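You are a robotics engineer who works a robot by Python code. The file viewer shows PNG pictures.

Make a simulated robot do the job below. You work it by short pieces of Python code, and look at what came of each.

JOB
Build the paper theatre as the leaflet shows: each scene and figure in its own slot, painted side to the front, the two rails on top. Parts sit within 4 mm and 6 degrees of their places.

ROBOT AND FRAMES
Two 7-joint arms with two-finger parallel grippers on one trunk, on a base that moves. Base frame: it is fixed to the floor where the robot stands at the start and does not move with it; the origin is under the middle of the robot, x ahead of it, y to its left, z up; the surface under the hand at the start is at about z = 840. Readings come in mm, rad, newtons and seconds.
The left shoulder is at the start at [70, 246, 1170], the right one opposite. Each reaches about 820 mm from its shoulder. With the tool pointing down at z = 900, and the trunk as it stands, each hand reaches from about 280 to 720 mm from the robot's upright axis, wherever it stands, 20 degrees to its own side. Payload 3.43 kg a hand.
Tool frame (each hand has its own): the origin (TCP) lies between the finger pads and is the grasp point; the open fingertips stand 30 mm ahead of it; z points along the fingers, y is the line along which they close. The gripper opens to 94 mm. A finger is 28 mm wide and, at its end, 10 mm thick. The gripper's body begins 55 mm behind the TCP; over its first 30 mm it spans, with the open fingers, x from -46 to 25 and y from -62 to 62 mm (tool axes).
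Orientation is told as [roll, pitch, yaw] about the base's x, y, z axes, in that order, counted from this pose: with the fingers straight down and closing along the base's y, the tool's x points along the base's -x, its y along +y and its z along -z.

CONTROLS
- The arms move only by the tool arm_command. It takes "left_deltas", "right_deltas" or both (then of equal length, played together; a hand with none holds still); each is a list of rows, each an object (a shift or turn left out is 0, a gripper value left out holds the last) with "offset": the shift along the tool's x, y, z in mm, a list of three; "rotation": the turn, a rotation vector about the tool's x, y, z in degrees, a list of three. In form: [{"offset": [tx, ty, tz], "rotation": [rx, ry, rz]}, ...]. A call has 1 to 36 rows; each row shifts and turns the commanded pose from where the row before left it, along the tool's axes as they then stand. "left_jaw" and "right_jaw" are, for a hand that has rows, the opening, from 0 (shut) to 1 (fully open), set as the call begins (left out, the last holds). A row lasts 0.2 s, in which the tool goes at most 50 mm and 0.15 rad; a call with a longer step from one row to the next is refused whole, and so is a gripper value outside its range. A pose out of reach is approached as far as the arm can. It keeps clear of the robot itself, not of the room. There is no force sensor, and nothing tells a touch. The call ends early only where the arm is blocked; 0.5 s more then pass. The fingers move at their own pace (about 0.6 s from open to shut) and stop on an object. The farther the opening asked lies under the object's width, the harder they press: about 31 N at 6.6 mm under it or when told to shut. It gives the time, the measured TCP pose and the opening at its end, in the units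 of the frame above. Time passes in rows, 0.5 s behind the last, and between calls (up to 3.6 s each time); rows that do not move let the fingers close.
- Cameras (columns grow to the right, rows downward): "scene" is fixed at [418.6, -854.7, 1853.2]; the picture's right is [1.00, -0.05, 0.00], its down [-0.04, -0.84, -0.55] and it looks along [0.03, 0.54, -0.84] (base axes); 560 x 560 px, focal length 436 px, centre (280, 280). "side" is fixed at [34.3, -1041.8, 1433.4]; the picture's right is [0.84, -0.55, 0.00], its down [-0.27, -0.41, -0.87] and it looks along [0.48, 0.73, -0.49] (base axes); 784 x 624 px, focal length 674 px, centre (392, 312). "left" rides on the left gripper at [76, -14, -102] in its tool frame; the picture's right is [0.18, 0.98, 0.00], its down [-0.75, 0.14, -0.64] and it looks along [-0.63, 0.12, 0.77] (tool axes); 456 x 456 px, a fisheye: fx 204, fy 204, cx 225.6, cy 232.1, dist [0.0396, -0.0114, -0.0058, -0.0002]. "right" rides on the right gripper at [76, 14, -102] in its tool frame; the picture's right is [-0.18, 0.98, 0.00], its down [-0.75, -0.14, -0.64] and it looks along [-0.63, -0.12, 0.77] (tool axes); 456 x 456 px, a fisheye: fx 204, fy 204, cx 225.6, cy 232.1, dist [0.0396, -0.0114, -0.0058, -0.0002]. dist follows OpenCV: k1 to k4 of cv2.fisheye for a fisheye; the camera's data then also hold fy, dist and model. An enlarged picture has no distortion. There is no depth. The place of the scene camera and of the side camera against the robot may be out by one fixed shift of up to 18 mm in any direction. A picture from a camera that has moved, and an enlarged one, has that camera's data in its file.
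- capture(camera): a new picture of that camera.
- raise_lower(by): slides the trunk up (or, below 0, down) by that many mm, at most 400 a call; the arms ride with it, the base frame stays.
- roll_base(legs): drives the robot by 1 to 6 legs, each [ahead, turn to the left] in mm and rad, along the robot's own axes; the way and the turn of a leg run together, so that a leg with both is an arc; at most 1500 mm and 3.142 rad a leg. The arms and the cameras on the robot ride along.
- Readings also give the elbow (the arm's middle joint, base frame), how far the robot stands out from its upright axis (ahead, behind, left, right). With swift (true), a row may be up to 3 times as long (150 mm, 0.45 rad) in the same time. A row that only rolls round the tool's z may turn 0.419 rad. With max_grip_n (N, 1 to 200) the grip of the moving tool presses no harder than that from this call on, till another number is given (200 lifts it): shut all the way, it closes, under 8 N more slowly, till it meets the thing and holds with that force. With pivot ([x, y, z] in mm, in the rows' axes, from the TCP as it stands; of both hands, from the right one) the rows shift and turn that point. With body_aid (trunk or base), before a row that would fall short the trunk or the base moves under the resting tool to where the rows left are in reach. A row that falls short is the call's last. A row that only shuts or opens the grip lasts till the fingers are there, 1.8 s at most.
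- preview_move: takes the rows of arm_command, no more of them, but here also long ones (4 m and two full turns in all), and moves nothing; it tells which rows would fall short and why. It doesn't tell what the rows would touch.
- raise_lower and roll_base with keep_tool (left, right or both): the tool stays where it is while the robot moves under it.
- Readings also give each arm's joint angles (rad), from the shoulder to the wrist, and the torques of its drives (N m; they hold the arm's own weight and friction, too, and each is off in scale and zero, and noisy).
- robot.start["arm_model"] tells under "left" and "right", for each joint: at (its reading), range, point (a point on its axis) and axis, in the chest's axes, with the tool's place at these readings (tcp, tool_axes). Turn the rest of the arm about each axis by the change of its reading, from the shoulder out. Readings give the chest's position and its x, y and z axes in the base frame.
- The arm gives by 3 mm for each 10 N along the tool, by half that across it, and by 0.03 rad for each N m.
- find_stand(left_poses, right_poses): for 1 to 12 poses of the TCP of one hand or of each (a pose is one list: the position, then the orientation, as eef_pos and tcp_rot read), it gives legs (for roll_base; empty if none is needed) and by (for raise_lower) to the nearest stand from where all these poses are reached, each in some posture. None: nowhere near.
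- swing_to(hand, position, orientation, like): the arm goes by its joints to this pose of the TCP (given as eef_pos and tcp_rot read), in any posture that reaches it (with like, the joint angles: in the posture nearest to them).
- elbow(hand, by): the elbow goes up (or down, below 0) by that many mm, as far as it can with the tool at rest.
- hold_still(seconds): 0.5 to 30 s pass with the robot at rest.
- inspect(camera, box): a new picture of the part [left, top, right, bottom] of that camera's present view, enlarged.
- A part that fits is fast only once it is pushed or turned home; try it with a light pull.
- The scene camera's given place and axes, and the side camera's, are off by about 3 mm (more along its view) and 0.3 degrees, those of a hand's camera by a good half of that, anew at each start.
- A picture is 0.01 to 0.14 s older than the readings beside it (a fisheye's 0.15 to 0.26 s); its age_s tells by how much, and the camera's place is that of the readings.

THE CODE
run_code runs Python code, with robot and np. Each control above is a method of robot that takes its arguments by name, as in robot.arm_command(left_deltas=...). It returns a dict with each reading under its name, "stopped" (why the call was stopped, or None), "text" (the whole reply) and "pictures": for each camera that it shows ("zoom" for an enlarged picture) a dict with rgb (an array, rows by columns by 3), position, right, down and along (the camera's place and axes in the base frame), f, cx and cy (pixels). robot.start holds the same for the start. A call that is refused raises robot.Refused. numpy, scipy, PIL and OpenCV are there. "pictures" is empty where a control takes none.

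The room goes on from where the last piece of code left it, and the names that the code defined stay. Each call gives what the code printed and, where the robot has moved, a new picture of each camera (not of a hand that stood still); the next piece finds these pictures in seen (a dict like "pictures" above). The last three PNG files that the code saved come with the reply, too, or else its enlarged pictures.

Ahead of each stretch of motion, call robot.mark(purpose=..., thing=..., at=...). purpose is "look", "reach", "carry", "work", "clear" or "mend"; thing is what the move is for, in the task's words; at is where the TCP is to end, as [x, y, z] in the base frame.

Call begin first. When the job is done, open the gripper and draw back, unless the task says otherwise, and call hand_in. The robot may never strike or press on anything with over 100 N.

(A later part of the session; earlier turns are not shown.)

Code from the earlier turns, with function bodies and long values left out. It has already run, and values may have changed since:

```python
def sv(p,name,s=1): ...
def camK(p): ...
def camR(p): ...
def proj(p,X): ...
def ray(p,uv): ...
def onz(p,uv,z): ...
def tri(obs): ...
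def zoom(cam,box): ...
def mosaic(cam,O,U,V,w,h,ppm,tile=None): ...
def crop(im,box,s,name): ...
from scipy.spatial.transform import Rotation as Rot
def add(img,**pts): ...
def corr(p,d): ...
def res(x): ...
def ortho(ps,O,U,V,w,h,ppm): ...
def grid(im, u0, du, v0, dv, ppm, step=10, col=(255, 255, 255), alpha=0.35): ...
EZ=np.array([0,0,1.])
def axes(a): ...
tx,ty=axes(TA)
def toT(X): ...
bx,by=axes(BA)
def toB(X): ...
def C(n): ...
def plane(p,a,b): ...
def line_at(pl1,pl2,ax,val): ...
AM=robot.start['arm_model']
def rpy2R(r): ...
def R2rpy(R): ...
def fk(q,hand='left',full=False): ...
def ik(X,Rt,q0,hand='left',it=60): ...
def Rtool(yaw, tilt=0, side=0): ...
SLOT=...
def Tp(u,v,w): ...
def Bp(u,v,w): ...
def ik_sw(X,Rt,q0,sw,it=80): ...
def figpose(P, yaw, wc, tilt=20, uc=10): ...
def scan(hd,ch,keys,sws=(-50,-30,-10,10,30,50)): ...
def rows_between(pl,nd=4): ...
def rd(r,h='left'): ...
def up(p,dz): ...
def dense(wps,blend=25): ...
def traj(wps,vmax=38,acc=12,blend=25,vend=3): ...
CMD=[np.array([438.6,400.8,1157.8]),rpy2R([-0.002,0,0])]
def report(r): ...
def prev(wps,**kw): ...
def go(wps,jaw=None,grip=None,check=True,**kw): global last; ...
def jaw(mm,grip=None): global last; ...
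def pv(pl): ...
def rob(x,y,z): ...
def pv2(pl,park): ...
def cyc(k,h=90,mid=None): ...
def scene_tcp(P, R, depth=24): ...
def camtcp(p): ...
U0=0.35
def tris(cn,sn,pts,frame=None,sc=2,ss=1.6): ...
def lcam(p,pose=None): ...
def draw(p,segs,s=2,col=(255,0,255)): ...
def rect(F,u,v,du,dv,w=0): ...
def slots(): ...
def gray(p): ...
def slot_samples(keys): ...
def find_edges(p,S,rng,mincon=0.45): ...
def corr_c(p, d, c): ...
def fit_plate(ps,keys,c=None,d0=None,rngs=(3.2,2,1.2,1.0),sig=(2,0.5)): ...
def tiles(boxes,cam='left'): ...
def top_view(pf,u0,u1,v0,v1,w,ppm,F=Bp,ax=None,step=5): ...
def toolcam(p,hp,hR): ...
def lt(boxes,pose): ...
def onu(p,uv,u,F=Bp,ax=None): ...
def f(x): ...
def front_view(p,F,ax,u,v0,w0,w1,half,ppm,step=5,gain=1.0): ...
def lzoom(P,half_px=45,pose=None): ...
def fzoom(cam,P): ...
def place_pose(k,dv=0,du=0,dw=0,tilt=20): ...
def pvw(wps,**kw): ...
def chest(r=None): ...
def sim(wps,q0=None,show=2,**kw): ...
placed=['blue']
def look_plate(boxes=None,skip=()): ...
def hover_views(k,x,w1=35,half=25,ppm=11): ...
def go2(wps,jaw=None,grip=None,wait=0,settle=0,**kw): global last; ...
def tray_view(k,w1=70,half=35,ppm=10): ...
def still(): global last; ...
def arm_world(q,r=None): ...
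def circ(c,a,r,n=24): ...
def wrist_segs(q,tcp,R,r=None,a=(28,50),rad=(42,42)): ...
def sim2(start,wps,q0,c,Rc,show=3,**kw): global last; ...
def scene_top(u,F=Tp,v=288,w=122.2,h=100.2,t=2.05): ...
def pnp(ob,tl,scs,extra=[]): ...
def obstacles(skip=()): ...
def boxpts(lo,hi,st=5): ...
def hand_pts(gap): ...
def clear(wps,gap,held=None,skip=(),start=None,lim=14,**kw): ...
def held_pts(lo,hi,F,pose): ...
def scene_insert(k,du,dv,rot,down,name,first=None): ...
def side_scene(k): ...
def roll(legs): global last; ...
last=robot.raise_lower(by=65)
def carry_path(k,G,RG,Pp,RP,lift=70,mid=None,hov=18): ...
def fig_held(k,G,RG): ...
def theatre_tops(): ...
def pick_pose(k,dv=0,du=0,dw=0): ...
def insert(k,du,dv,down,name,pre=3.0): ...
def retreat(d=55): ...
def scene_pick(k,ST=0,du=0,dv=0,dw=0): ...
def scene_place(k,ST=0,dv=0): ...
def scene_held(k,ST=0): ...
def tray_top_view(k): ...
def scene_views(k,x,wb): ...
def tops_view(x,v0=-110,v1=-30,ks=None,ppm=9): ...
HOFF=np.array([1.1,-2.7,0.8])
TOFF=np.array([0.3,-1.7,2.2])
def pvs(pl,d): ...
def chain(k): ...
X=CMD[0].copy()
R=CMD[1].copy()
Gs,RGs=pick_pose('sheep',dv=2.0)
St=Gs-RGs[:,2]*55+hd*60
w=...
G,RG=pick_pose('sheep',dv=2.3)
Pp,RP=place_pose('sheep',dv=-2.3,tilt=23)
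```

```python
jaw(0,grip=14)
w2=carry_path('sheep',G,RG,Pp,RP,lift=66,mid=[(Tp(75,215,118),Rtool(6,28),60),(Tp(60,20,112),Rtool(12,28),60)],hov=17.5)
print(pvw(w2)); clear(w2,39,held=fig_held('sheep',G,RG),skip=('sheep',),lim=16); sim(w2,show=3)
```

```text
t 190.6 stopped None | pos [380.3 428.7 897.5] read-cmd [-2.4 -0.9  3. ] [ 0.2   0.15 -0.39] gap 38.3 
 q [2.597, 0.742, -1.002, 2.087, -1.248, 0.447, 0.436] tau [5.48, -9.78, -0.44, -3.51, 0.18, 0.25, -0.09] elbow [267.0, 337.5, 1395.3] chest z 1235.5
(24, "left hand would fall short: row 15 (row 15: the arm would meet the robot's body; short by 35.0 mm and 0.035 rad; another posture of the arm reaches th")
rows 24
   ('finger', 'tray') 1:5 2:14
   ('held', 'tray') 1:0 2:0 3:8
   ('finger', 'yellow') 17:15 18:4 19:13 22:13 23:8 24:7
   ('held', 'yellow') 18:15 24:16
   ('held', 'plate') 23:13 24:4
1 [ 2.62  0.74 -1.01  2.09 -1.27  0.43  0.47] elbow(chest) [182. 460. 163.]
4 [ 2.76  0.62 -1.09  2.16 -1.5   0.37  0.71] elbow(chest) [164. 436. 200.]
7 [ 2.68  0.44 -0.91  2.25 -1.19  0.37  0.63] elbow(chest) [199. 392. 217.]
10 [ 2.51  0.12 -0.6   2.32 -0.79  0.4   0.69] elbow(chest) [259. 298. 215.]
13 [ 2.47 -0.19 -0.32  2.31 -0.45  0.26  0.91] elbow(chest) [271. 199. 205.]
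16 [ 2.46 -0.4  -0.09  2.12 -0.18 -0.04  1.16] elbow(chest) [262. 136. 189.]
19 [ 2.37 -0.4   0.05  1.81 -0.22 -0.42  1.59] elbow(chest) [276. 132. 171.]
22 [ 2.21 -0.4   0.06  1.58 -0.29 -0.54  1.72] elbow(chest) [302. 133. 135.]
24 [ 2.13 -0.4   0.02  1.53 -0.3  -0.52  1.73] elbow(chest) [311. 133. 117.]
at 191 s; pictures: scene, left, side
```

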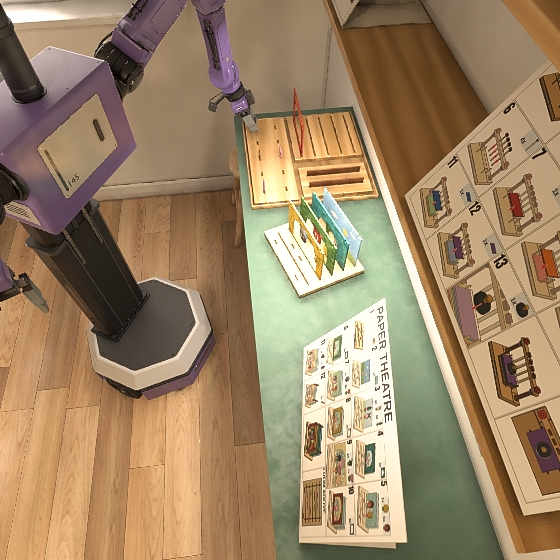

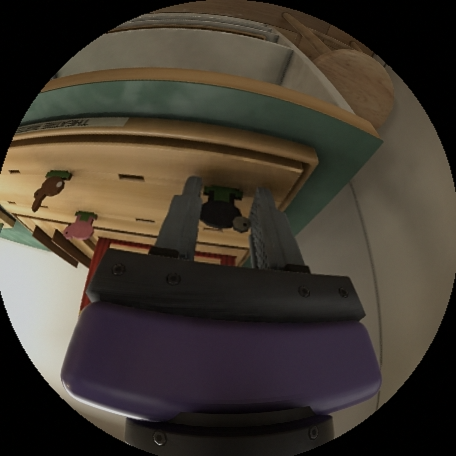

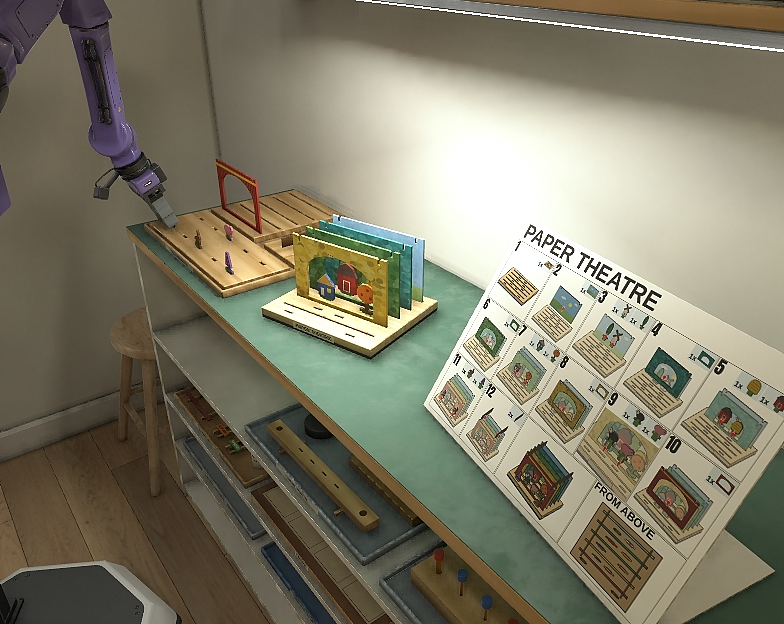

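```python
for t1,u1,w1_,y1 in ((35,85,118,6),(38,100,125,15),(34,110,135,25),(40,110,120,25)):
    mid=[(Tp(u1-10,230,w1_),Rtool(y1,t1),60),(Tp(u1-10,80,w1_),Rtool(y1+5,t1),60),(Bp(-85,120,112),Rtool(20,28),40)]
    w2=carry_path('sheep',G,RG,Pp,RP,lift=60,mid=mid,hov=17.5)
    print((t1,u1,w1_,y1),pvw(w2)); sim(w2,show=5)
```

```text
(35, 85, 118, 6) (23, "left hand would fall short: row 13 (row 13: the arm would meet the robot's body; short by 7.0 mm and 0.0 rad; another posture of the arm reaches the l")
1 [ 2.62  0.74 -1.01  2.09 -1.27  0.43  0.47] elbow(chest) [182. 460. 163.]
6 [ 2.68  0.5  -0.97  2.24 -1.18  0.45  0.51] elbow(chest) [192. 406. 210.]
11 [ 2.44 -0.08 -0.44  2.36 -0.36  0.51  0.53] elbow(chest) [277. 236. 204.]
16 [ 2.5  -0.4  -0.05  2.13  0.26 -0.09  0.95] elbow(chest) [254. 134. 196.]
21 [ 2.21 -0.38  0.07  1.59 -0.32 -0.55  1.75] elbow(chest) [303. 136. 136.]
23 [ 2.13 -0.39  0.04  1.53 -0.34 -0.53  1.75] elbow(chest) [312. 136. 117.]
(38, 100, 125, 15) (24, "left hand would fall short: row 13 (row 13: the arm would meet the robot's body; short by 25.0 mm and 0.017 rad; another posture of the arm reaches th")
1 [ 2.62  0.74 -1.01  2.09 -1.27  0.43  0.47] elbow(chest) [182. 460. 163.]
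6 [ 2.67  0.49 -0.98  2.23 -1.15  0.45  0.53] elbow(chest) [195. 405. 210.]
11 [ 2.4  -0.14 -0.48  2.33 -0.24  0.48  0.61] elbow(chest) [284. 221. 195.]
16 [ 2.48 -0.4  -0.11  2.15  0.35 -0.04  0.84] elbow(chest) [259. 136. 192.]
21 [ 2.27 -0.39  0.1   1.65 -0.33 -0.55  1.77] elbow(chest) [293. 134. 149.]
24 [ 2.13 -0.38  0.04  1.53 -0.35 -0.53  1.76] elbow(chest) [313. 137. 117.]
(34, 110, 135, 25) (24, "left hand would fall short: row 13 (row 13: the arm would meet the robot's body; short by 37.0 mm and 0.017 rad; another posture of the arm reaches th")
1 [ 2.62  0.74 -1.01  2.09 -1.27  0.43  0.47] elbow(chest) [182. 460. 163.]
6 [ 2.67  0.47 -0.96  2.23 -1.15  0.39  0.63] elbow(chest) [197. 400. 212.]
11 [ 2.42 -0.18 -0.49  2.25 -0.31  0.21  0.98] elbow(chest) [280. 207. 198.]
16 [ 2.48 -0.4  -0.11  2.12 -0.12 -0.13  1.37] elbow(chest) [258. 136. 193.]
21 [ 2.27 -0.34  0.13  1.65 -0.43 -0.57  1.84] elbow(chest) [297. 145. 151.]
24 [ 2.13 -0.34  0.08  1.53 -0.45 -0.55  1.84] elbow(chest) [316. 147. 119.]
(40, 110, 120, 25) (24, "left hand would fall short: row 12 (row 12: the arm would meet the robot's body; short by 15.0 mm and 0.017 rad; another posture of the arm reaches th")
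1 [ 2.62  0.74 -1.01  2.09 -1.27  0.43  0.47] elbow(chest) [182. 460. 163.]
6 [ 2.64  0.49 -0.97  2.23 -1.1   0.45  0.54] elbow(chest) [202. 403. 207.]
11 [ 2.32 -0.24 -0.48  2.27 -0.03  0.38  0.73] elbow(chest) [297. 190. 174.]
16 [ 2.44 -0.4  -0.14  2.12  0.41 -0.1   0.9 ] elbow(chest) [265. 137. 186.]
21 [ 2.27 -0.38  0.11  1.65 -0.35 -0.55  1.78] elbow(chest) [294. 136. 150.]
24 [ 2.13 -0.37  0.05  1.53 -0.37 -0.54  1.78] elbow(chest) [314. 139. 118.]
at 191 s; pictures: scene, side
```

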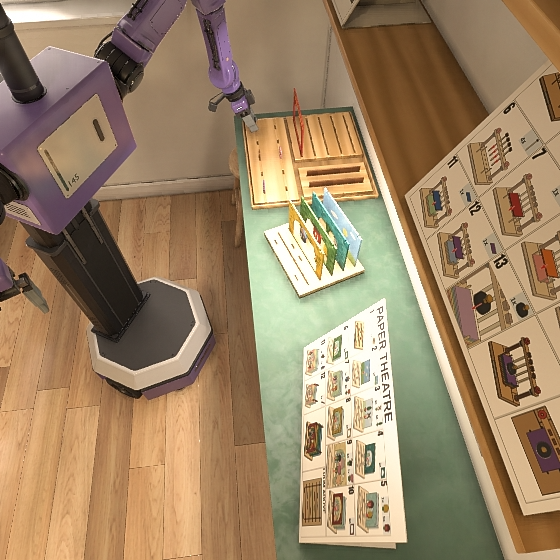

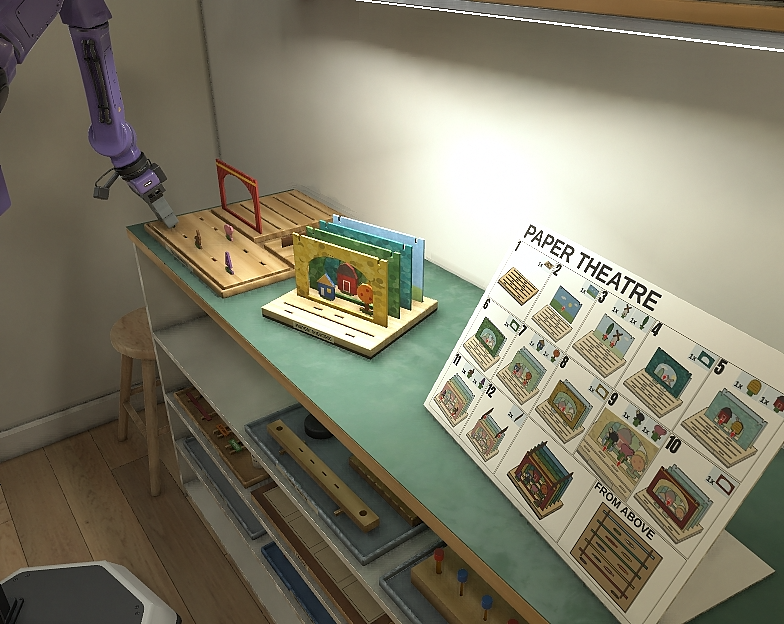

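```python
def simq(wps,q0=None,**kw):
    pl=traj([tuple(CMD)]+list(wps),**kw); c,Rc=chest(); q=np.array(last['left_joint angles'] if q0 is None else q0,float); rg=np.array(AM['left']['range']); Q=[]
    for (Xa,Ra),(Xb,Rb) in zip(pl[:-1],pl[1:]):
        for s in (0.5,1):
            X=Rc.T@(Xa+(Xb-Xa)*s-c); Rt=Rc.T@Ra@Rot.from_rotvec(Rot.from_matrix(Ra.T@Rb).as_rotvec()*s).as_matrix()
            for _ in range(3):
                x,R,P,A=fk(q,'left',True); e=np.r_[X-x,Rot.from_matrix(Rt@R.T).as_rotvec()*200]
                J=np.vstack([np.cross(A,x-P).T,A.T*200]); q=np.clip(q+J.T@np.linalg.solve(J@J.T+4*np.eye(6),e),rg[:,0],rg[:,1])
        Q.append(q.copy())
    return np.array(Q)
print(np.array(AM['left']['range']).round(2).T)
for sd in (0,12,25):
  for t1 in (23,33):
    for y1 in (5,30):
        mid=[(Tp(85,270,125),Rtool(y1,t1,sd),50),(Tp(90,90,125),Rtool(y1/2+10,t1,sd/2),60),(Bp(-88,120,112),Rtool(20,25),40)]
        w2=carry_path('sheep',G,RG,Pp,RP,lift=55,mid=mid,hov=17.5); Q=simq(w2)
        print(sd,t1,y1,'minq2',Q[:,1].min().round(2),'maxq4',Q[:,3].max().round(2),'min|q6|',np.abs(Q[:,5]).min().round(2),Q[-1].round(2),pvw(w2)[1][:70])
```

```text
[[-1.15 -0.4  -2.57  0.03 -2.86 -2.86 -3.  ]
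 [ 2.97  2.57  2.57  2.51  2.86  2.86  3.  ]]
0 23 5 minq2 -0.39 maxq4 2.22 min|q6| 0.02 [ 2.13 -0.36  0.06  1.53 -0.4  -0.54  1.8 ] every row is in reach
0 23 30 minq2 -0.4 maxq4 2.2 min|q6| 0.0 [ 2.13 -0.39  0.03  1.53 -0.33 -0.53  1.75] every row is in reach
0 33 5 minq2 -0.4 maxq4 2.31 min|q6| 0.05 [ 2.13 -0.4   0.01  1.53 -0.28 -0.52  1.71] left hand would fall short: row 14 (row 14: the arm would meet the rob
0 33 30 minq2 -0.4 maxq4 2.29 min|q6| 0.01 [ 2.13 -0.4   0.02  1.53 -0.28 -0.52  1.71] left hand would fall short: row 13 (row 13: the arm would meet the rob
12 23 5 minq2 -0.4 maxq4 2.21 min|q6| 0.0 [ 2.13 -0.4   0.02  1.53 -0.3  -0.52  1.72] every row is in reach
12 23 30 minq2 -0.4 maxq4 2.2 min|q6| 0.04 [ 2.13 -0.4   0.03  1.53 -0.31 -0.52  1.73] every row is in reach
12 33 5 minq2 -0.4 maxq4 2.3 min|q6| 0.03 [ 2.13 -0.4   0.01  1.53 -0.28 -0.52  1.71] left hand would fall short: row 13 (row 13: the arm would meet the rob
12 33 30 minq2 -0.4 maxq4 2.25 min|q6| 0.0 [ 2.13 -0.4   0.02  1.53 -0.29 -0.52  1.72] left hand would fall short: row 13 (row 13: the arm would meet the rob
25 23 5 minq2 -0.4 maxq4 2.22 min|q6| 0.02 [ 2.13 -0.4   0.02  1.53 -0.29 -0.52  1.72] every row is in reach
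25 23 30 minq2 -0.4 maxq4 2.2 min|q6| 0.06 [ 2.13 -0.4   0.02  1.53 -0.3  -0.52  1.72] every row is in reach
25 33 5 minq2 -0.4 maxq4 2.28 min|q6| 0.03 [ 2.13 -0.4   0.01  1.53 -0.28 -0.52  1.71] left hand would fall short: row 11 (row 11: the arm would meet the rob
25 33 30 minq2 -0.4 maxq4 2.24 min|q6| 0.02 [ 2.13 -0.4   0.02  1.53 -0.3  -0.52  1.72] every row is in reach
at 191 s; pictures: scene, side
```

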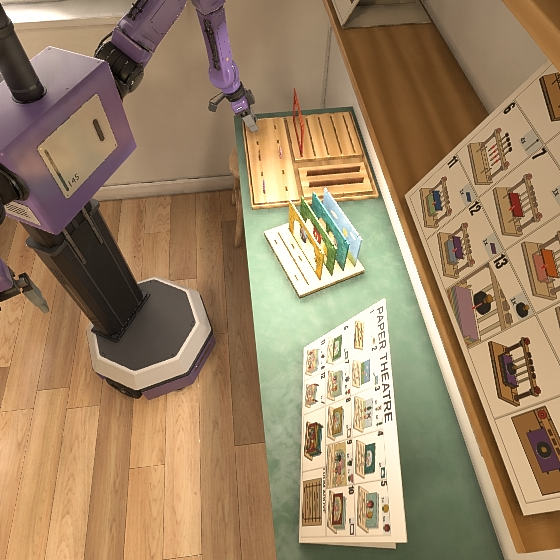

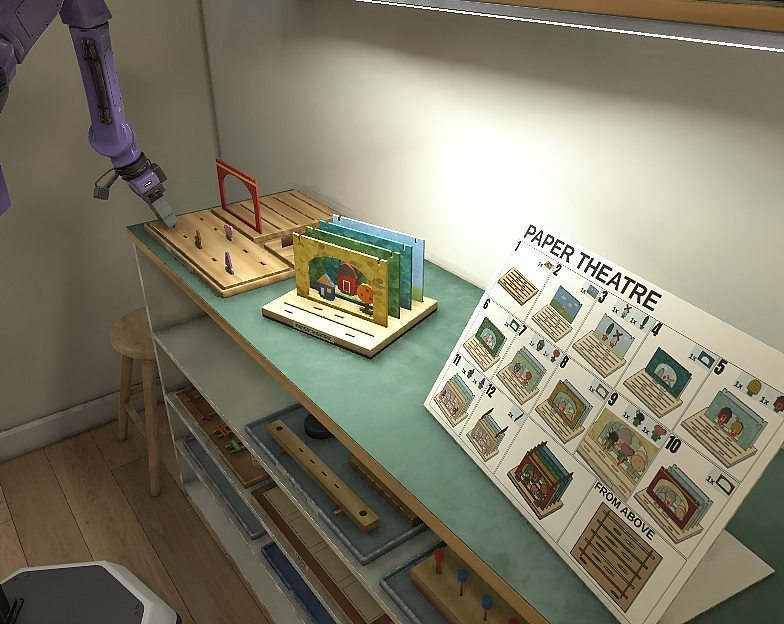

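```python
for sd in (25,-25):
    print(sd, Rtool(5,25,sd)[:,2].round(2))
    mid=[(Tp(85,270,125),Rtool(5,28,sd),50),(Tp(90,90,125),Rtool(12,28,sd/2),60),(Bp(-88,120,112),Rtool(20,25),40)]
    w2=carry_path('sheep',G,RG,Pp,RP,lift=55,mid=mid,hov=17.5); Q=simq(w2); print(Q[::2].round(2))
# null-space sweep
def nullsweep(q,sgn,n=30,step=0.04):
    q=np.array(q,float); X0,Rt,_,_=fk(q,'left',True); out=[]; prev=None
    for i in range(n):
        x,R,P,A=fk(q,'left',True); J=np.vstack([np.cross(A,x-P).T,A.T*200]); nv=np.linalg.svd(J)[2][-1]
        if prev is None: nv*=np.sign(nv[1])*sgn
        else: nv*=np.sign(nv@prev)
        prev=nv; q=q+nv*step
        for _ in range(3):
            x,R,P,A=fk(q,'left',True); e=np.r_[X0-x,Rot.from_matrix(Rt@R.T).as_rotvec()*200]; J=np.vstack([np.cross(A,x-P).T,A.T*200]); q=q+J.T@np.linalg.solve(J@J.T+1e-3*np.eye(6),e)
        out.append((q.copy(),P[3].copy()))
    return out
NS=nullsweep(last['left_joint angles'],1,40,0.06)
for q,e in NS[::4]: print(q.round(2),e.round())
```

```text
25 [ 0.34  0.45 -0.82]
[[ 2.62  0.74 -1.01  2.09 -1.27  0.43  0.47]
 [ 2.71  0.67 -1.07  2.13 -1.4   0.39  0.6 ]
 [ 2.7   0.55 -1.02  2.19 -1.26  0.36  0.59]
 [ 2.35  0.12 -0.8   2.25 -0.68  0.37  0.56]
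 [ 2.29 -0.16 -0.65  2.23 -0.4   0.17  0.73]
 [ 2.37 -0.24 -0.49  2.22 -0.3   0.05  0.84]
 [ 2.42 -0.32 -0.33  2.18 -0.18 -0.06  0.95]
 [ 2.46 -0.4  -0.17  2.14 -0.07 -0.15  1.08]
 [ 2.49 -0.4  -0.03  2.06 -0.03 -0.24  1.26]
 [ 2.43 -0.4   0.06  1.88 -0.11 -0.38  1.52]
 [ 2.28 -0.4   0.06  1.65 -0.22 -0.53  1.68]
 [ 2.16 -0.4   0.03  1.55 -0.27 -0.53  1.7 ]]
-25 [ 0.42 -0.39 -0.82]
[[ 2.62  0.74 -1.01  2.09 -1.27  0.43  0.47]
 [ 2.71  0.67 -1.07  2.13 -1.4   0.39  0.6 ]
 [ 2.8   0.63 -1.09  2.14 -1.66  0.38  0.85]
 [ 2.79  0.63 -1.04  2.06 -2.    0.64  1.1 ]
 [ 2.81  0.6  -0.87  2.13 -1.86  0.53  1.12]
 [ 2.71  0.45 -0.61  2.25 -1.12  0.35  0.78]
 [ 2.54  0.07 -0.38  2.29 -0.7   0.36  0.86]
 [ 2.51 -0.21 -0.18  2.25 -0.41  0.18  1.06]
 [ 2.51 -0.4  -0.02  2.12 -0.17 -0.1   1.28]
 [ 2.43 -0.4   0.07  1.88 -0.15 -0.39  1.55]
 [ 2.28 -0.4   0.07  1.65 -0.23 -0.53  1.69]
 [ 2.16 -0.4   0.03  1.55 -0.28 -0.53  1.71]]
[ 2.63  0.76 -1.01  2.09 -1.23  0.42  0.41] [177. 464. 161.]
[ 2.77  0.82 -1.06  2.09 -1.14  0.32  0.29] [149. 475. 162.]
[ 2.88  0.86 -1.1   2.09 -1.01  0.24  0.15] [127. 482. 161.]
[ 2.96  0.88 -1.14  2.09 -0.87  0.2  -0.02] [111. 487. 159.]
[ 3.02  0.9  -1.17  2.09 -0.72  0.17 -0.18] [100. 490. 157.]
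[ 3.07  0.91 -1.19  2.09 -0.56  0.15 -0.36] [ 92. 492. 155.]
[ 3.11  0.92 -1.21  2.09 -0.4   0.14 -0.53] [ 85. 493. 153.]
[ 3.15  0.93 -1.23  2.09 -0.24  0.13 -0.7 ] [ 78. 495. 151.]
[ 3.19  0.94 -1.25  2.09 -0.08  0.13 -0.87] [ 73. 496. 150.]
[ 3.22  0.94 -1.27  2.09  0.08  0.13 -1.05] [ 67. 497. 148.]
at 191 s; pictures: none, as the robot has not moved
```

```python
mid=[(Tp(88,270,120),Rtool(5,23),60),(Tp(92,90,122),Rtool(12,23),60),(Bp(-92,135,112),Rtool(20,24),45)]
w2=carry_path('sheep',G,RG,Pp,RP,lift=55,mid=mid,hov=17.5)
print(pvw(w2)); clear(w2,39,held=fig_held('sheep',G,RG),skip=('sheep',),lim=22); print(simq(w2)[::2].round(2))
```

```text
(24, 'every row is in reach')
rows 24
   ('finger', 'tray') 1:6 2:14
   ('held', 'tray') 1:0 2:0 3:8
   ('finger', 'yellow') 22:13 23:8 24:7
   ('held', 'yellow') 22:22 23:17 24:16
   ('held', 'plate') 23:13 24:4
   ('body', 'yellow') 24:17
   ('finger', 'plate') 24:22
[[ 2.62  0.74 -1.01  2.09 -1.27  0.43  0.47]
 [ 2.71  0.68 -1.07  2.13 -1.39  0.39  0.59]
 [ 2.77  0.59 -1.04  2.16 -1.49  0.32  0.77]
 [ 2.75  0.52 -0.86  2.16 -1.47  0.17  0.99]
 [ 2.62  0.33 -0.65  2.19 -1.21  0.16  1.04]
 [ 2.54  0.12 -0.47  2.21 -1.01  0.12  1.18]
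 [ 2.51 -0.06 -0.29  2.2  -0.83  0.03  1.34]
 [ 2.51 -0.23 -0.12  2.18 -0.66 -0.07  1.51]
 [ 2.51 -0.36  0.05  2.1  -0.5  -0.23  1.67]
 [ 2.42 -0.39  0.12  1.87 -0.38 -0.43  1.76]
 [ 2.27 -0.38  0.1   1.65 -0.34 -0.55  1.77]
 [ 2.16 -0.37  0.06  1.55 -0.36 -0.54  1.77]]
at 191 s; pictures: scene, side
```

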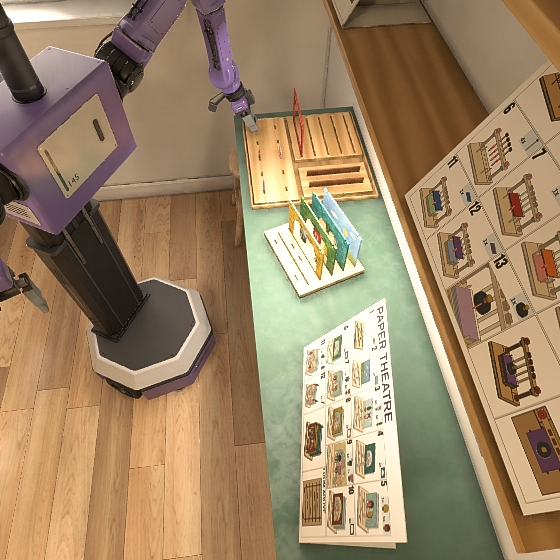

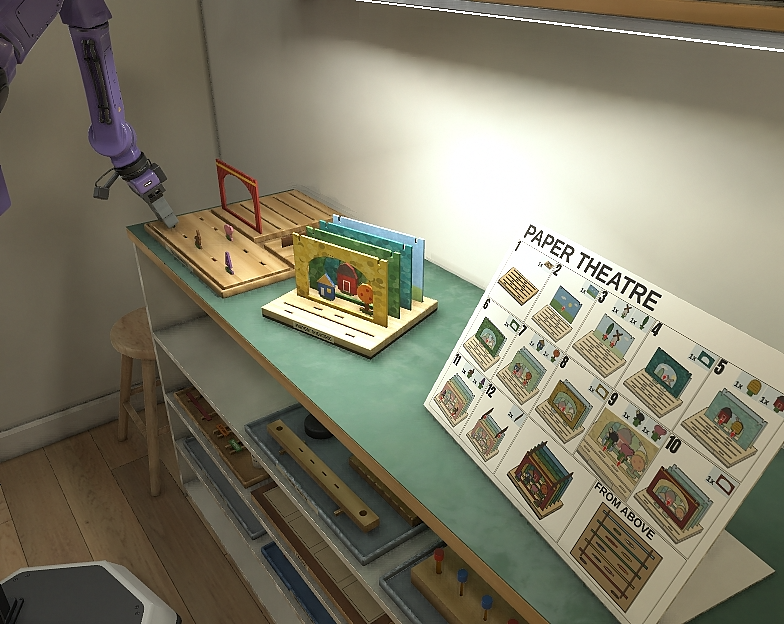

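```python
w2=carry_path('sheep',G,RG,Pp,RP,lift=55,mid=mid,hov=19)
robot.mark(purpose='carry',thing='sheep',at=list(Pp+EZ*19))
go2(w2); still()
x,pf=look_plate(skip=['sheep'])
hv=hover_views('sheep',x)
```

```text
24 rows t 196.4 stopped None | pos [ 471.9 -101.9  918.7] read-cmd [-6.7 -2.7  2.9] [ 0.22  0.17 -0.68] gap 38.1 
 q [2.131, -0.23, 0.195, 1.552, -0.689, -0.639, 2.021] tau [15.83, 2.87, 0.2, -5.34, -0.11, -0.05, 0.0] elbow [263.1, 21.6, 1360.2] chest z 1235.4
edges [0, 0, 0] median mm 0.0 | hand off CMD in plate axes [0. 0. 0.] deg [0. 0. 0.] bias [0. 0.]
at 197 s; pictures: scene, left, side, a.png
```

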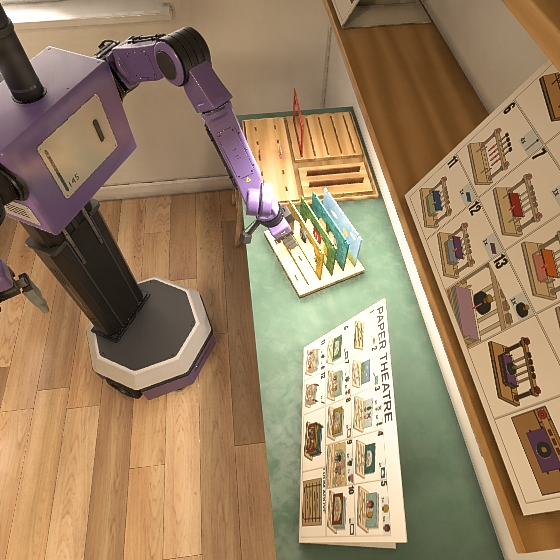

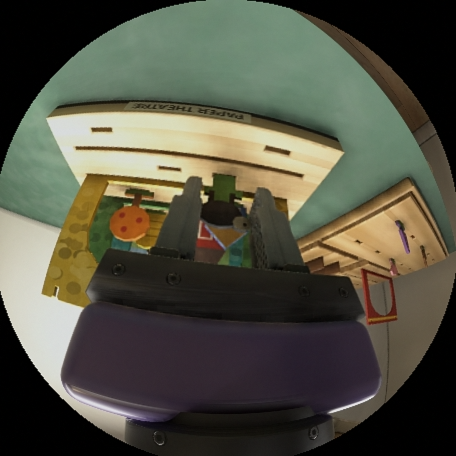

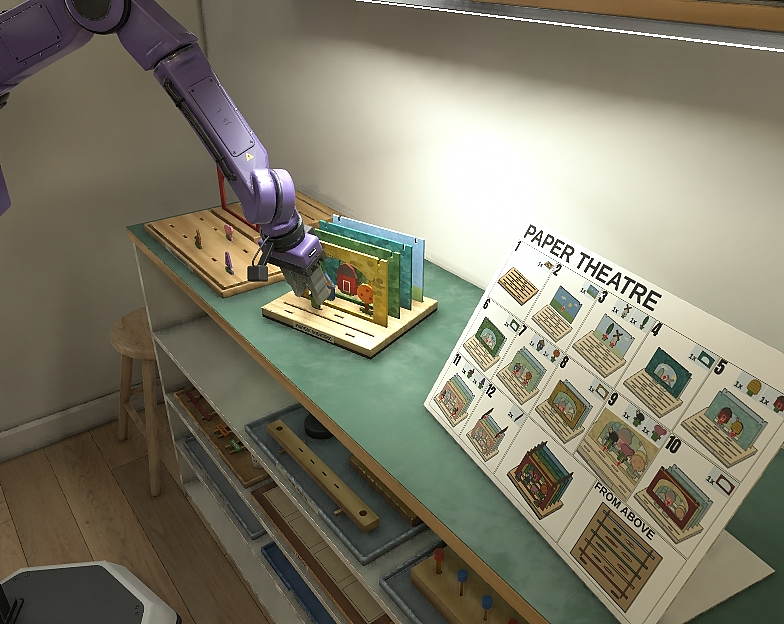

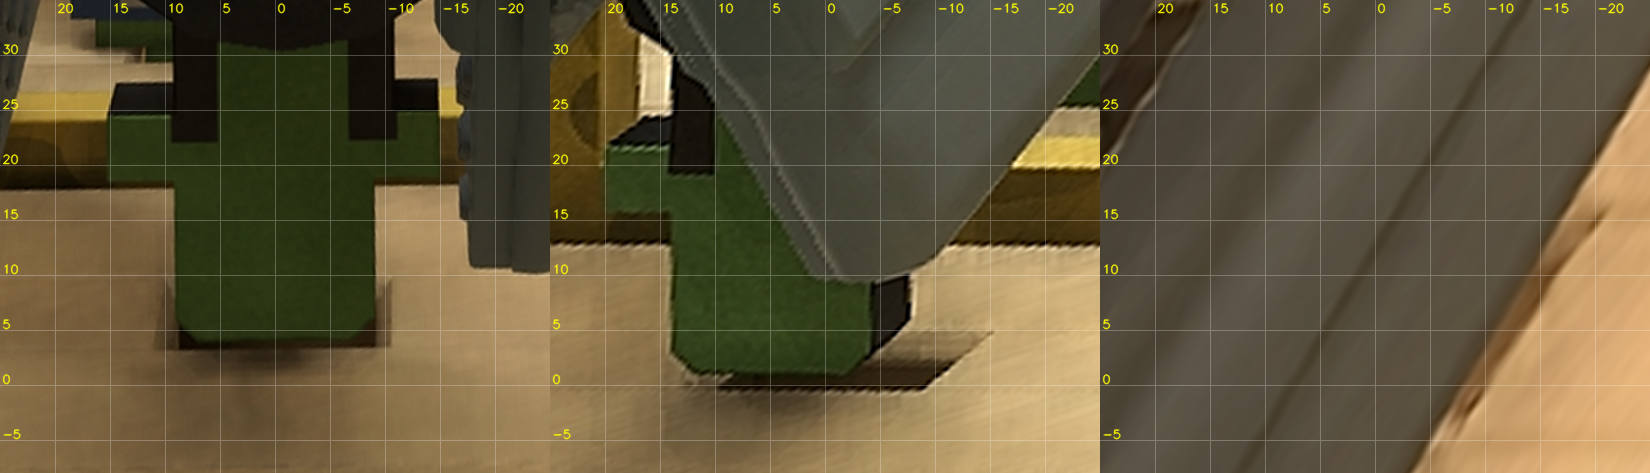

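```python
HOFF[:]=[-3.8,0.0,0.0]
x,pf=look_plate(skip=['sheep'])
hv=hover_views('sheep',x)
```

```text
edges [65, 46, 36] median mm 0.036 | hand off CMD in plate axes [-3.81 -0.79 -0.88] deg [ 0.35  0.23 -0.45] bias [-0.12 -0.69]
at 197 s; pictures: a.png
```

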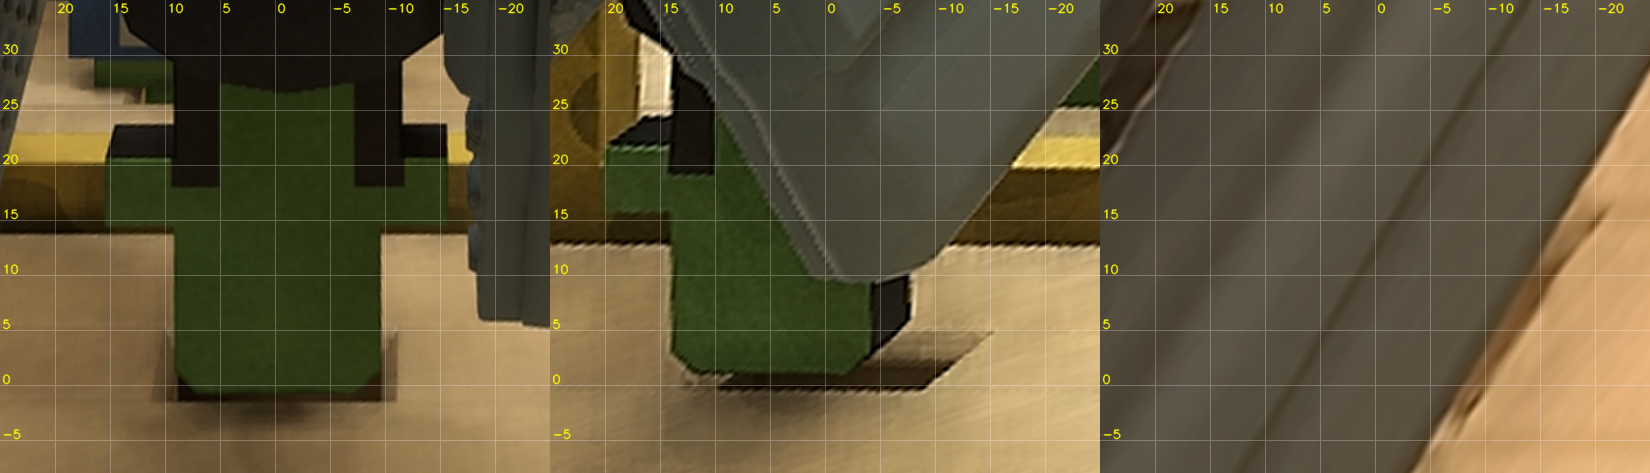

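```python
def tri_tab(k,hv,h,s,sb=(0.45,0.0)):
    u,v=SLOT[k]; u+=U0; A=[];b=[]
    for p,(dv,w) in ((hv[0],h),(hv[1],(s[0]-sb[0],s[1]-sb[1]))):
        C_=np.array(p['position'],float); d=Bp(u-2,v+dv,w)-C_; d/=np.linalg.norm(d); M=np.eye(3)-np.outer(d,d); A.append(M); b.append(M@C_)
    P=np.linalg.lstsq(np.vstack(A),np.concatenate(b),rcond=None)[0]; r=np.vstack(A)@P-np.concatenate(b)
    print('front face off',(toB(P)-[u-2,v,0]).round(2),'resid',np.linalg.norm(r).round(2))
tri_tab('sheep',hv,(-0.2,-0.8),(4.9,1.2),sb=(0.45,0.4))
tri_tab('sheep',hv,(15.4,20.6),(20.0,21.6),sb=(0.45,0.4))
tri_tab('sheep',hv,(9.2,14.5),(14.1,15.8),sb=(0.45,0.4))
```

```text
front face off [-5.78 -0.8   4.92] resid 0.21
front face off [-5.8  14.1  25.26] resid 0.11
front face off [-5.91  8.16 19.56] resid 0.14
at 197 s; pictures: none, as the robot has not moved
```

```python
insert('sheep',5.7,1.0,18.2,'sheep',pre=2.5)
placed.append('sheep')
```

```text
7 rows t 198.8 stopped None | pos [477.2 -97.7 899.7] read-cmd [-6.3 -1.6  2.1] [ 0.12  0.13 -0.72] gap 38.1 
 q [2.08, -0.237, 0.164, 1.52, -0.703, -0.606, 2.018] tau [15.67, 3.68, -0.4, -4.74, 0.0, -0.31, -0.06] elbow [268.0, 17.1, 1345.5] chest z 1235.4
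at 199 s; pictures: scene, left, side, a.png
```

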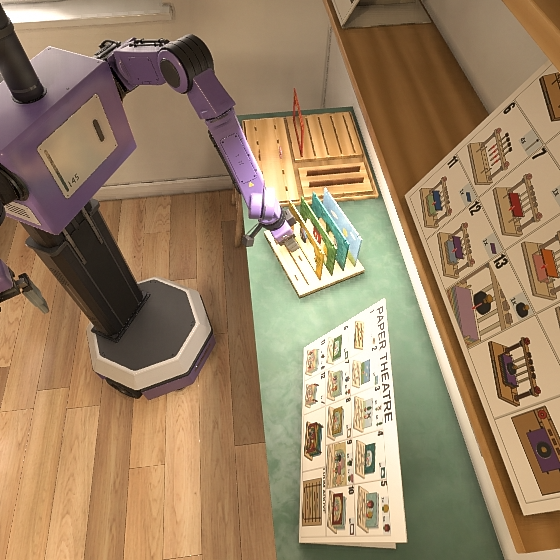

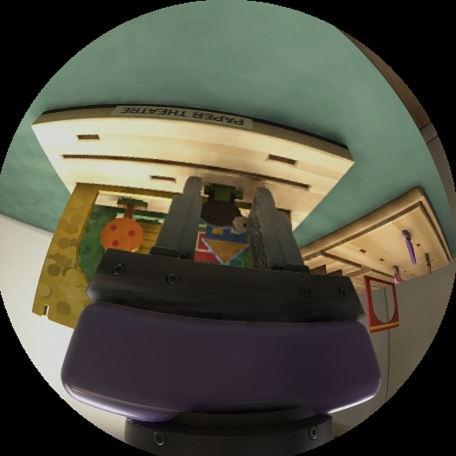

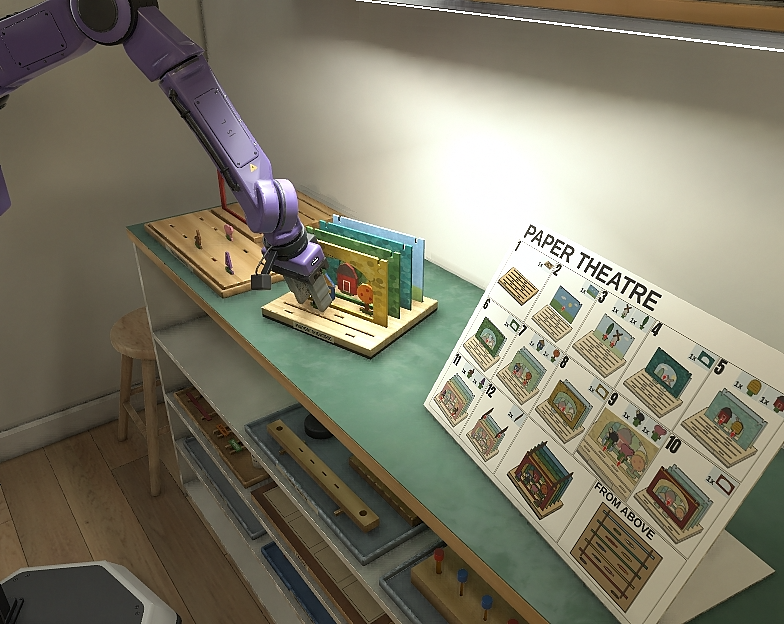

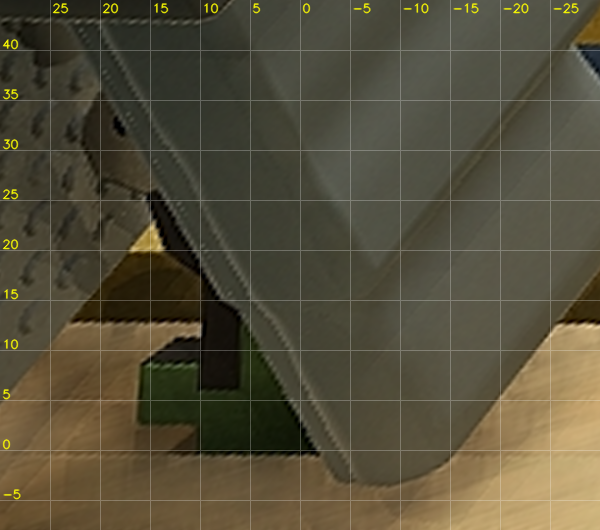

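```python
G,RG=pick_pose('pig',dv=-2.2)
w=[retreat(48),(Bp(-90,125,105),Rtool(18,23),40),(Tp(80,70,112),Rtool(8,23),50),(G-RG[:,2]*68-ty*8,RG,30),(G-RG[:,2]*18,RG,0,16)]
print(pvw(w)); clear(w,54,skip=('sheep',),lim=18); print(simq(w)[::2].round(2))
```

```text
(19, 'every row is in reach')
rows 19
   ('finger', 'yellow') 1:2 2:6 3:13
   ('finger', 'plate') 1:7
   ('body', 'yellow') 1:9 2:15
   ('finger', 'pig') 17:16 18:5 19:5
[[ 2.09 -0.23  0.17  1.52 -0.69 -0.62  2.02]
 [ 2.21 -0.22  0.21  1.61 -0.67 -0.65  2.02]
 [ 2.33 -0.22  0.2   1.81 -0.73 -0.54  2.03]
 [ 2.46 -0.23  0.12  2.05 -0.88 -0.34  2.  ]
 [ 2.49 -0.21 -0.07  2.16 -1.08 -0.09  1.9 ]
 [ 2.44 -0.23 -0.32  2.21 -1.23  0.21  1.72]
 [ 2.34 -0.2  -0.55  2.26 -1.22  0.48  1.41]
 [ 2.27 -0.1  -0.69  2.26 -1.24  0.63  1.17]
 [ 2.18 -0.03 -0.71  2.2  -1.2   0.68  1.1 ]
 [ 2.1   0.   -0.69  2.13 -1.15  0.69  1.07]]
at 199 s; pictures: scene, side
```

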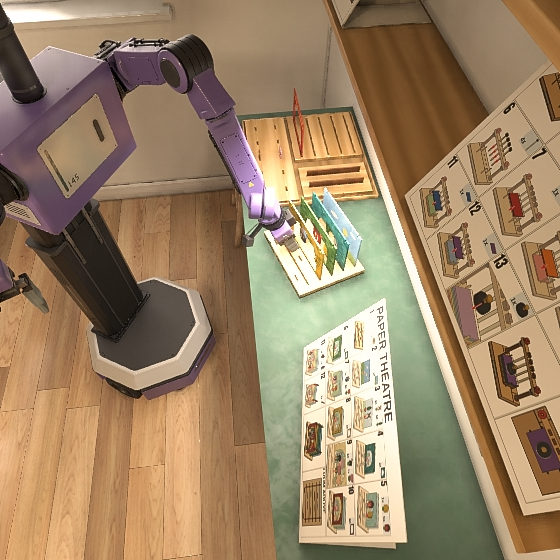

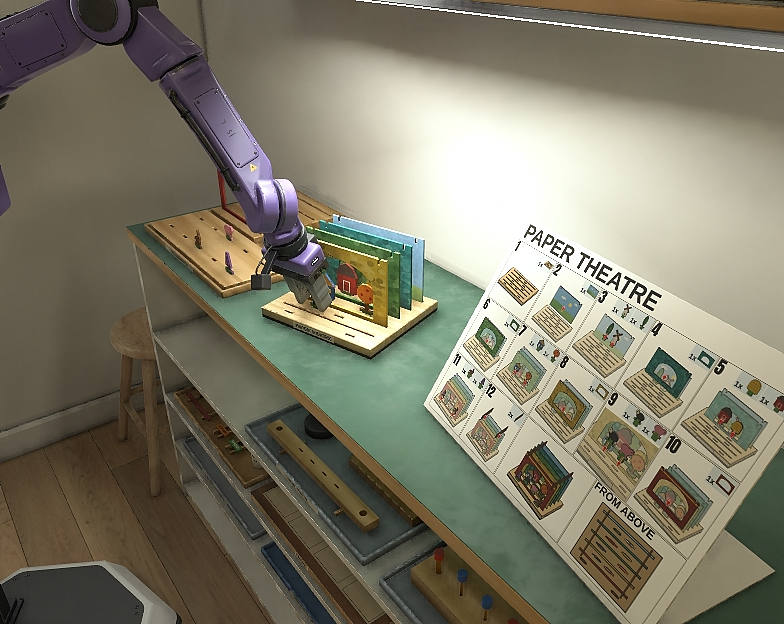

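```python
w[-1]=(G-RG[:,2]*20,RG,0,16)
robot.mark(purpose='reach',thing='pig',at=list(G-RG[:,2]*20))
go2(w,jaw=56,wait=2); still()
sv(tray_view('pig',w1=50),'a.png')
u,v=SLOT['sheep']; u+=U0
sv(front_view(fzoom('side',Bp(u-2,v,20)),Bp,(bx,by),u-2,v,-8,45,35,10),'b.png')
```

```text
21 rows t 203.7 stopped None | pos [452.7 277.9 916.7] read-cmd [-2.9 -2.   3.7] [ 0.13  0.38 -0.41] gap 55.9 
 q [2.147, 0.012, -0.682, 2.154, -1.164, 0.656, 1.061] tau [11.24, -1.72, -3.97, -2.64, 0.38, 0.26, -0.12] elbow [308.2, 104.2, 1371.3] chest z 1235.6
at 204 s; pictures: scene, left, side, a.png, b.png
```

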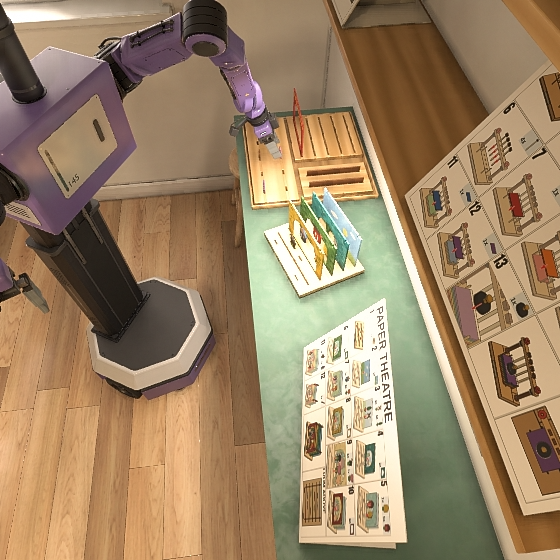

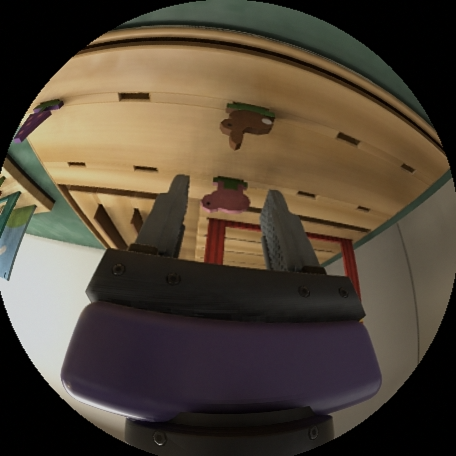

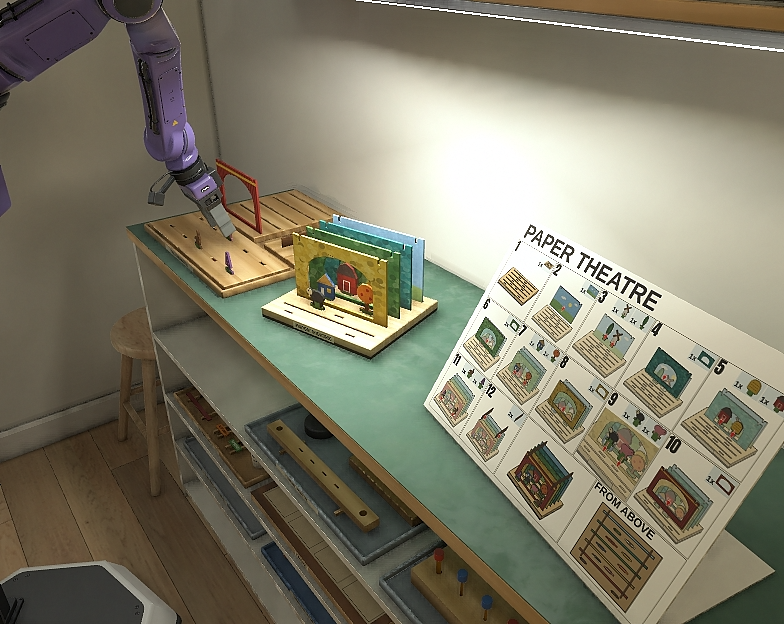

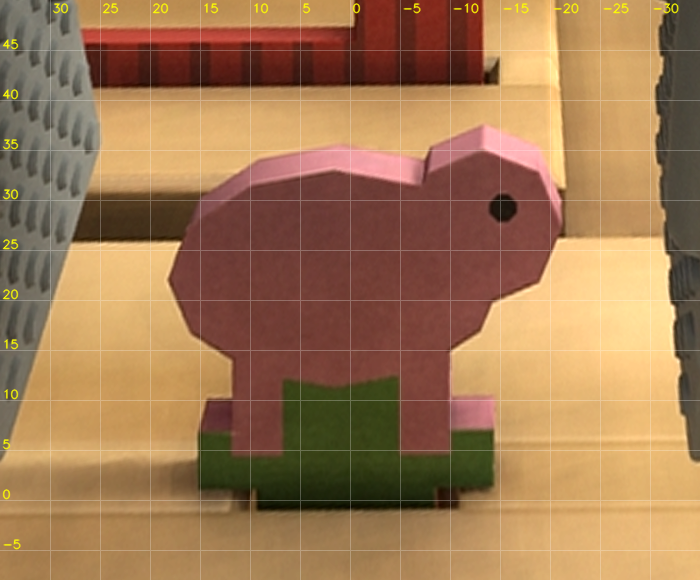

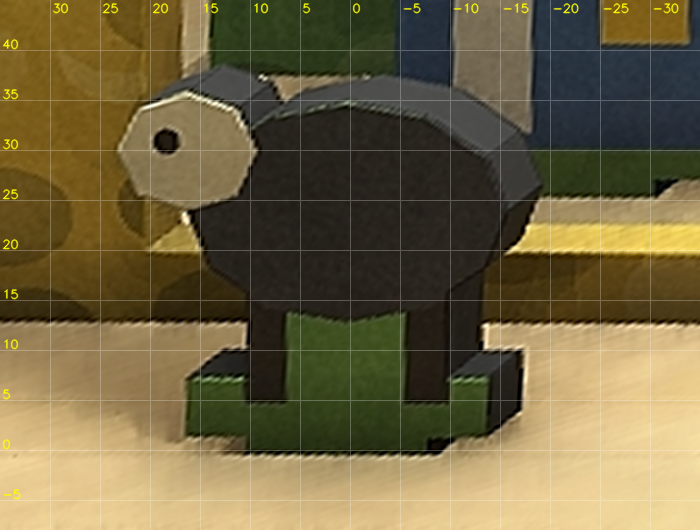

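```python
TOFF[:]=[-1.8,-0.5,1.8]; HOFF[:]=[-3.2,-0.8,-0.9]
G,RG=pick_pose('pig',dv=-1.85); Pp,RP=place_pose('pig',dv=1.85,tilt=23)
robot.mark(purpose='reach',thing='pig',at=list(G))
go2([(G,RG,0,12)]); jaw(0,grip=14)
mid=[(Tp(92,90,118),Rtool(12,23),60),(Bp(-92,135,116),Rtool(20,24),45)]
w2=carry_path('pig',G,RG,Pp,RP,lift=55,mid=mid,hov=18.5)
print(pvw(w2)); clear(w2,39,held=fig_held('pig',G,RG),skip=('pig',),lim=22); print(simq(w2)[::2].round(2))
```

```text
3 rows t 205.2 stopped None | pos [460.2 280.2 898.2] read-cmd [-4.2 -1.6  3.9] [ 0.03  0.37 -0.46] gap 55.9 
 q [2.08, 0.04, -0.665, 2.091, -1.131, 0.658, 1.052] tau [11.81, -1.96, -4.21, -3.02, 0.4, 0.19, -0.15] elbow [318.6, 107.7, 1353.6] chest z 1235.6
t 206.7 stopped None | pos [460.4 280.3 898.1] read-cmd [-4.  -1.5  3.8] [ 0.19  0.32 -0.45] gap 39.2 
 q [2.079, 0.04, -0.667, 2.091, -1.124, 0.661, 1.045] tau [12.23, -2.08, -4.39, -2.36, 0.33, 0.09, -0.04] elbow [318.3, 106.2, 1355.4] chest z 1235.6
(20, 'every row is in reach')
rows 20
   ('finger', 'tray') 1:5 2:14
   ('held', 'tray') 1:0 2:0 3:9
   ('held', 'sheep') 17:17 18:12 19:10 20:12
   ('finger', 'yellow') 17:20 18:9 19:3 20:2
   ('finger', 'sheep') 18:16 19:2 20:1
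   ('held', 'yellow') 18:20 19:14 20:13
   ('held', 'plate') 19:16 20:7
   ('finger', 'orange') 19:21 20:20
   ('body', 'yellow') 20:16
   ('finger', 'house') 20:22
[[ 2.09  0.05 -0.67  2.08 -1.14  0.65  1.07]
 [ 2.19  0.04 -0.69  2.13 -1.23  0.61  1.13]
 [ 2.29 -0.03 -0.65  2.17 -1.29  0.52  1.29]
 [ 2.4  -0.15 -0.47  2.19 -1.31  0.29  1.66]
 [ 2.5  -0.13 -0.2   2.19 -1.3  -0.03  1.97]
 [ 2.51 -0.15  0.04  2.14 -1.09 -0.28  2.08]
 [ 2.45 -0.18  0.21  1.99 -0.88 -0.5   2.14]
 [ 2.28 -0.17  0.29  1.68 -0.73 -0.72  2.09]
 [ 2.11 -0.18  0.32  1.4  -0.65 -0.86  2.04]
 [ 2.   -0.18  0.29  1.28 -0.66 -0.86  2.01]]
at 207 s; pictures: scene, left, side
```

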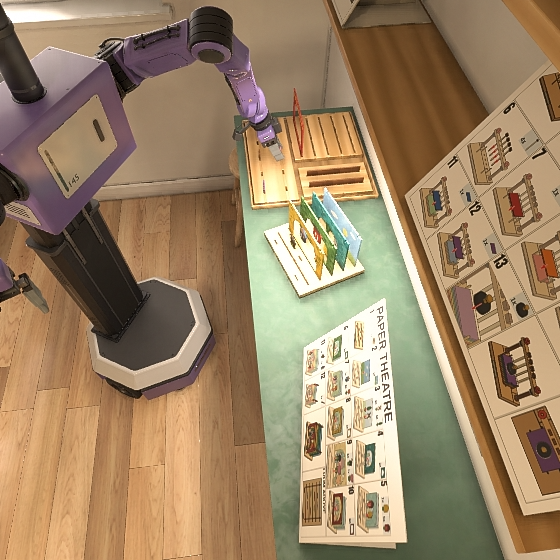

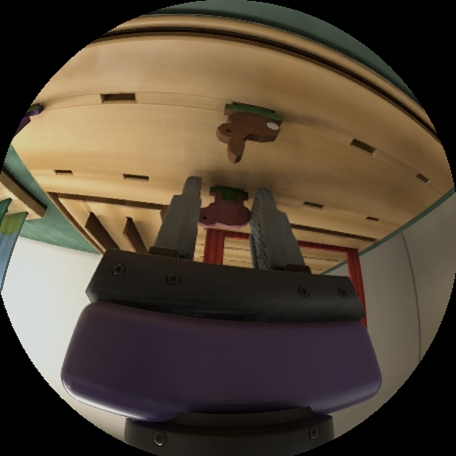

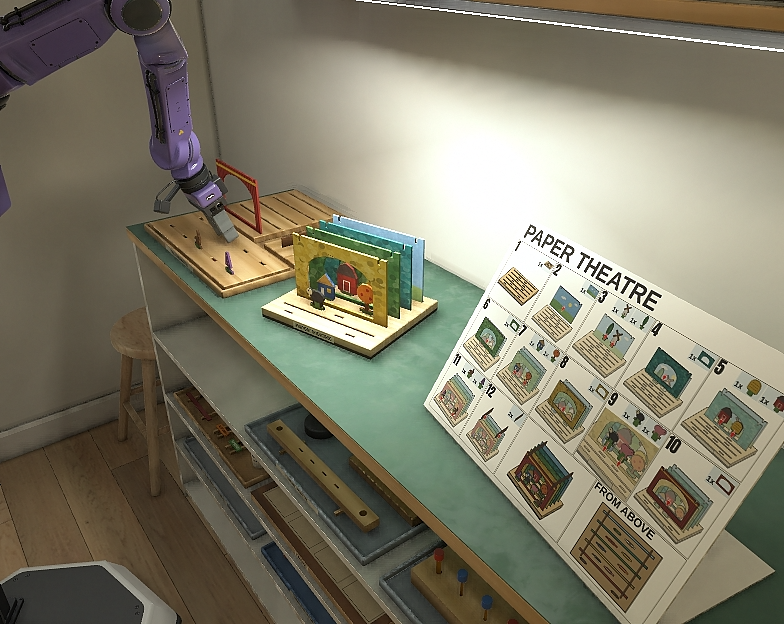

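```python
H=Pp-by*1.0-bx*1.0
w2=[(G+EZ*17,RG,0,10),(G+EZ*55,RG,30)]+mid+[(H+EZ*62-bx*27+by*4,RP,35),(H+EZ*34-bx*3-by*0.5,RP,12),(H+EZ*18.5,RP,0,12)]
clear(w2,39,held=fig_held('pig',G,RG),skip=('pig',),lim=12)
robot.mark(purpose='carry',thing='pig',at=list(H+EZ*18.5))
go2(w2); still()
x,pf=look_plate(skip=['pig'])
hv=hover_views('pig',x,w1=45,half=32,ppm=9)
```

```text
rows 21
   ('finger', 'tray') 1:5
   ('held', 'tray') 1:0 2:0 3:8
   ('finger', 'yellow') 19:10 20:5 21:3
   ('finger', 'sheep') 20:3 21:3
   ('held', 'plate') 21:7
21 rows t 211.4 stopped None | pos [ 496.3 -148.9  919.7] read-cmd [-5.  -2.   2.9] [ 0.15  0.33 -0.62] gap 39.2 
 q [1.998, -0.208, 0.271, 1.286, -0.632, -0.836, 1.995] tau [17.49, 2.5, 1.17, -6.16, -0.19, -0.06, -0.04] elbow [278.2, 18.9, 1324.4] chest z 1236.0
edges [41, 21, 58] median mm 0.024 | hand off CMD in plate axes [-3.03 -0.24 -0.12] deg [ 0.31  0.09 -0.42] bias [-0.08 -0.62]
at 212 s; pictures: scene, left, side, a.png
```

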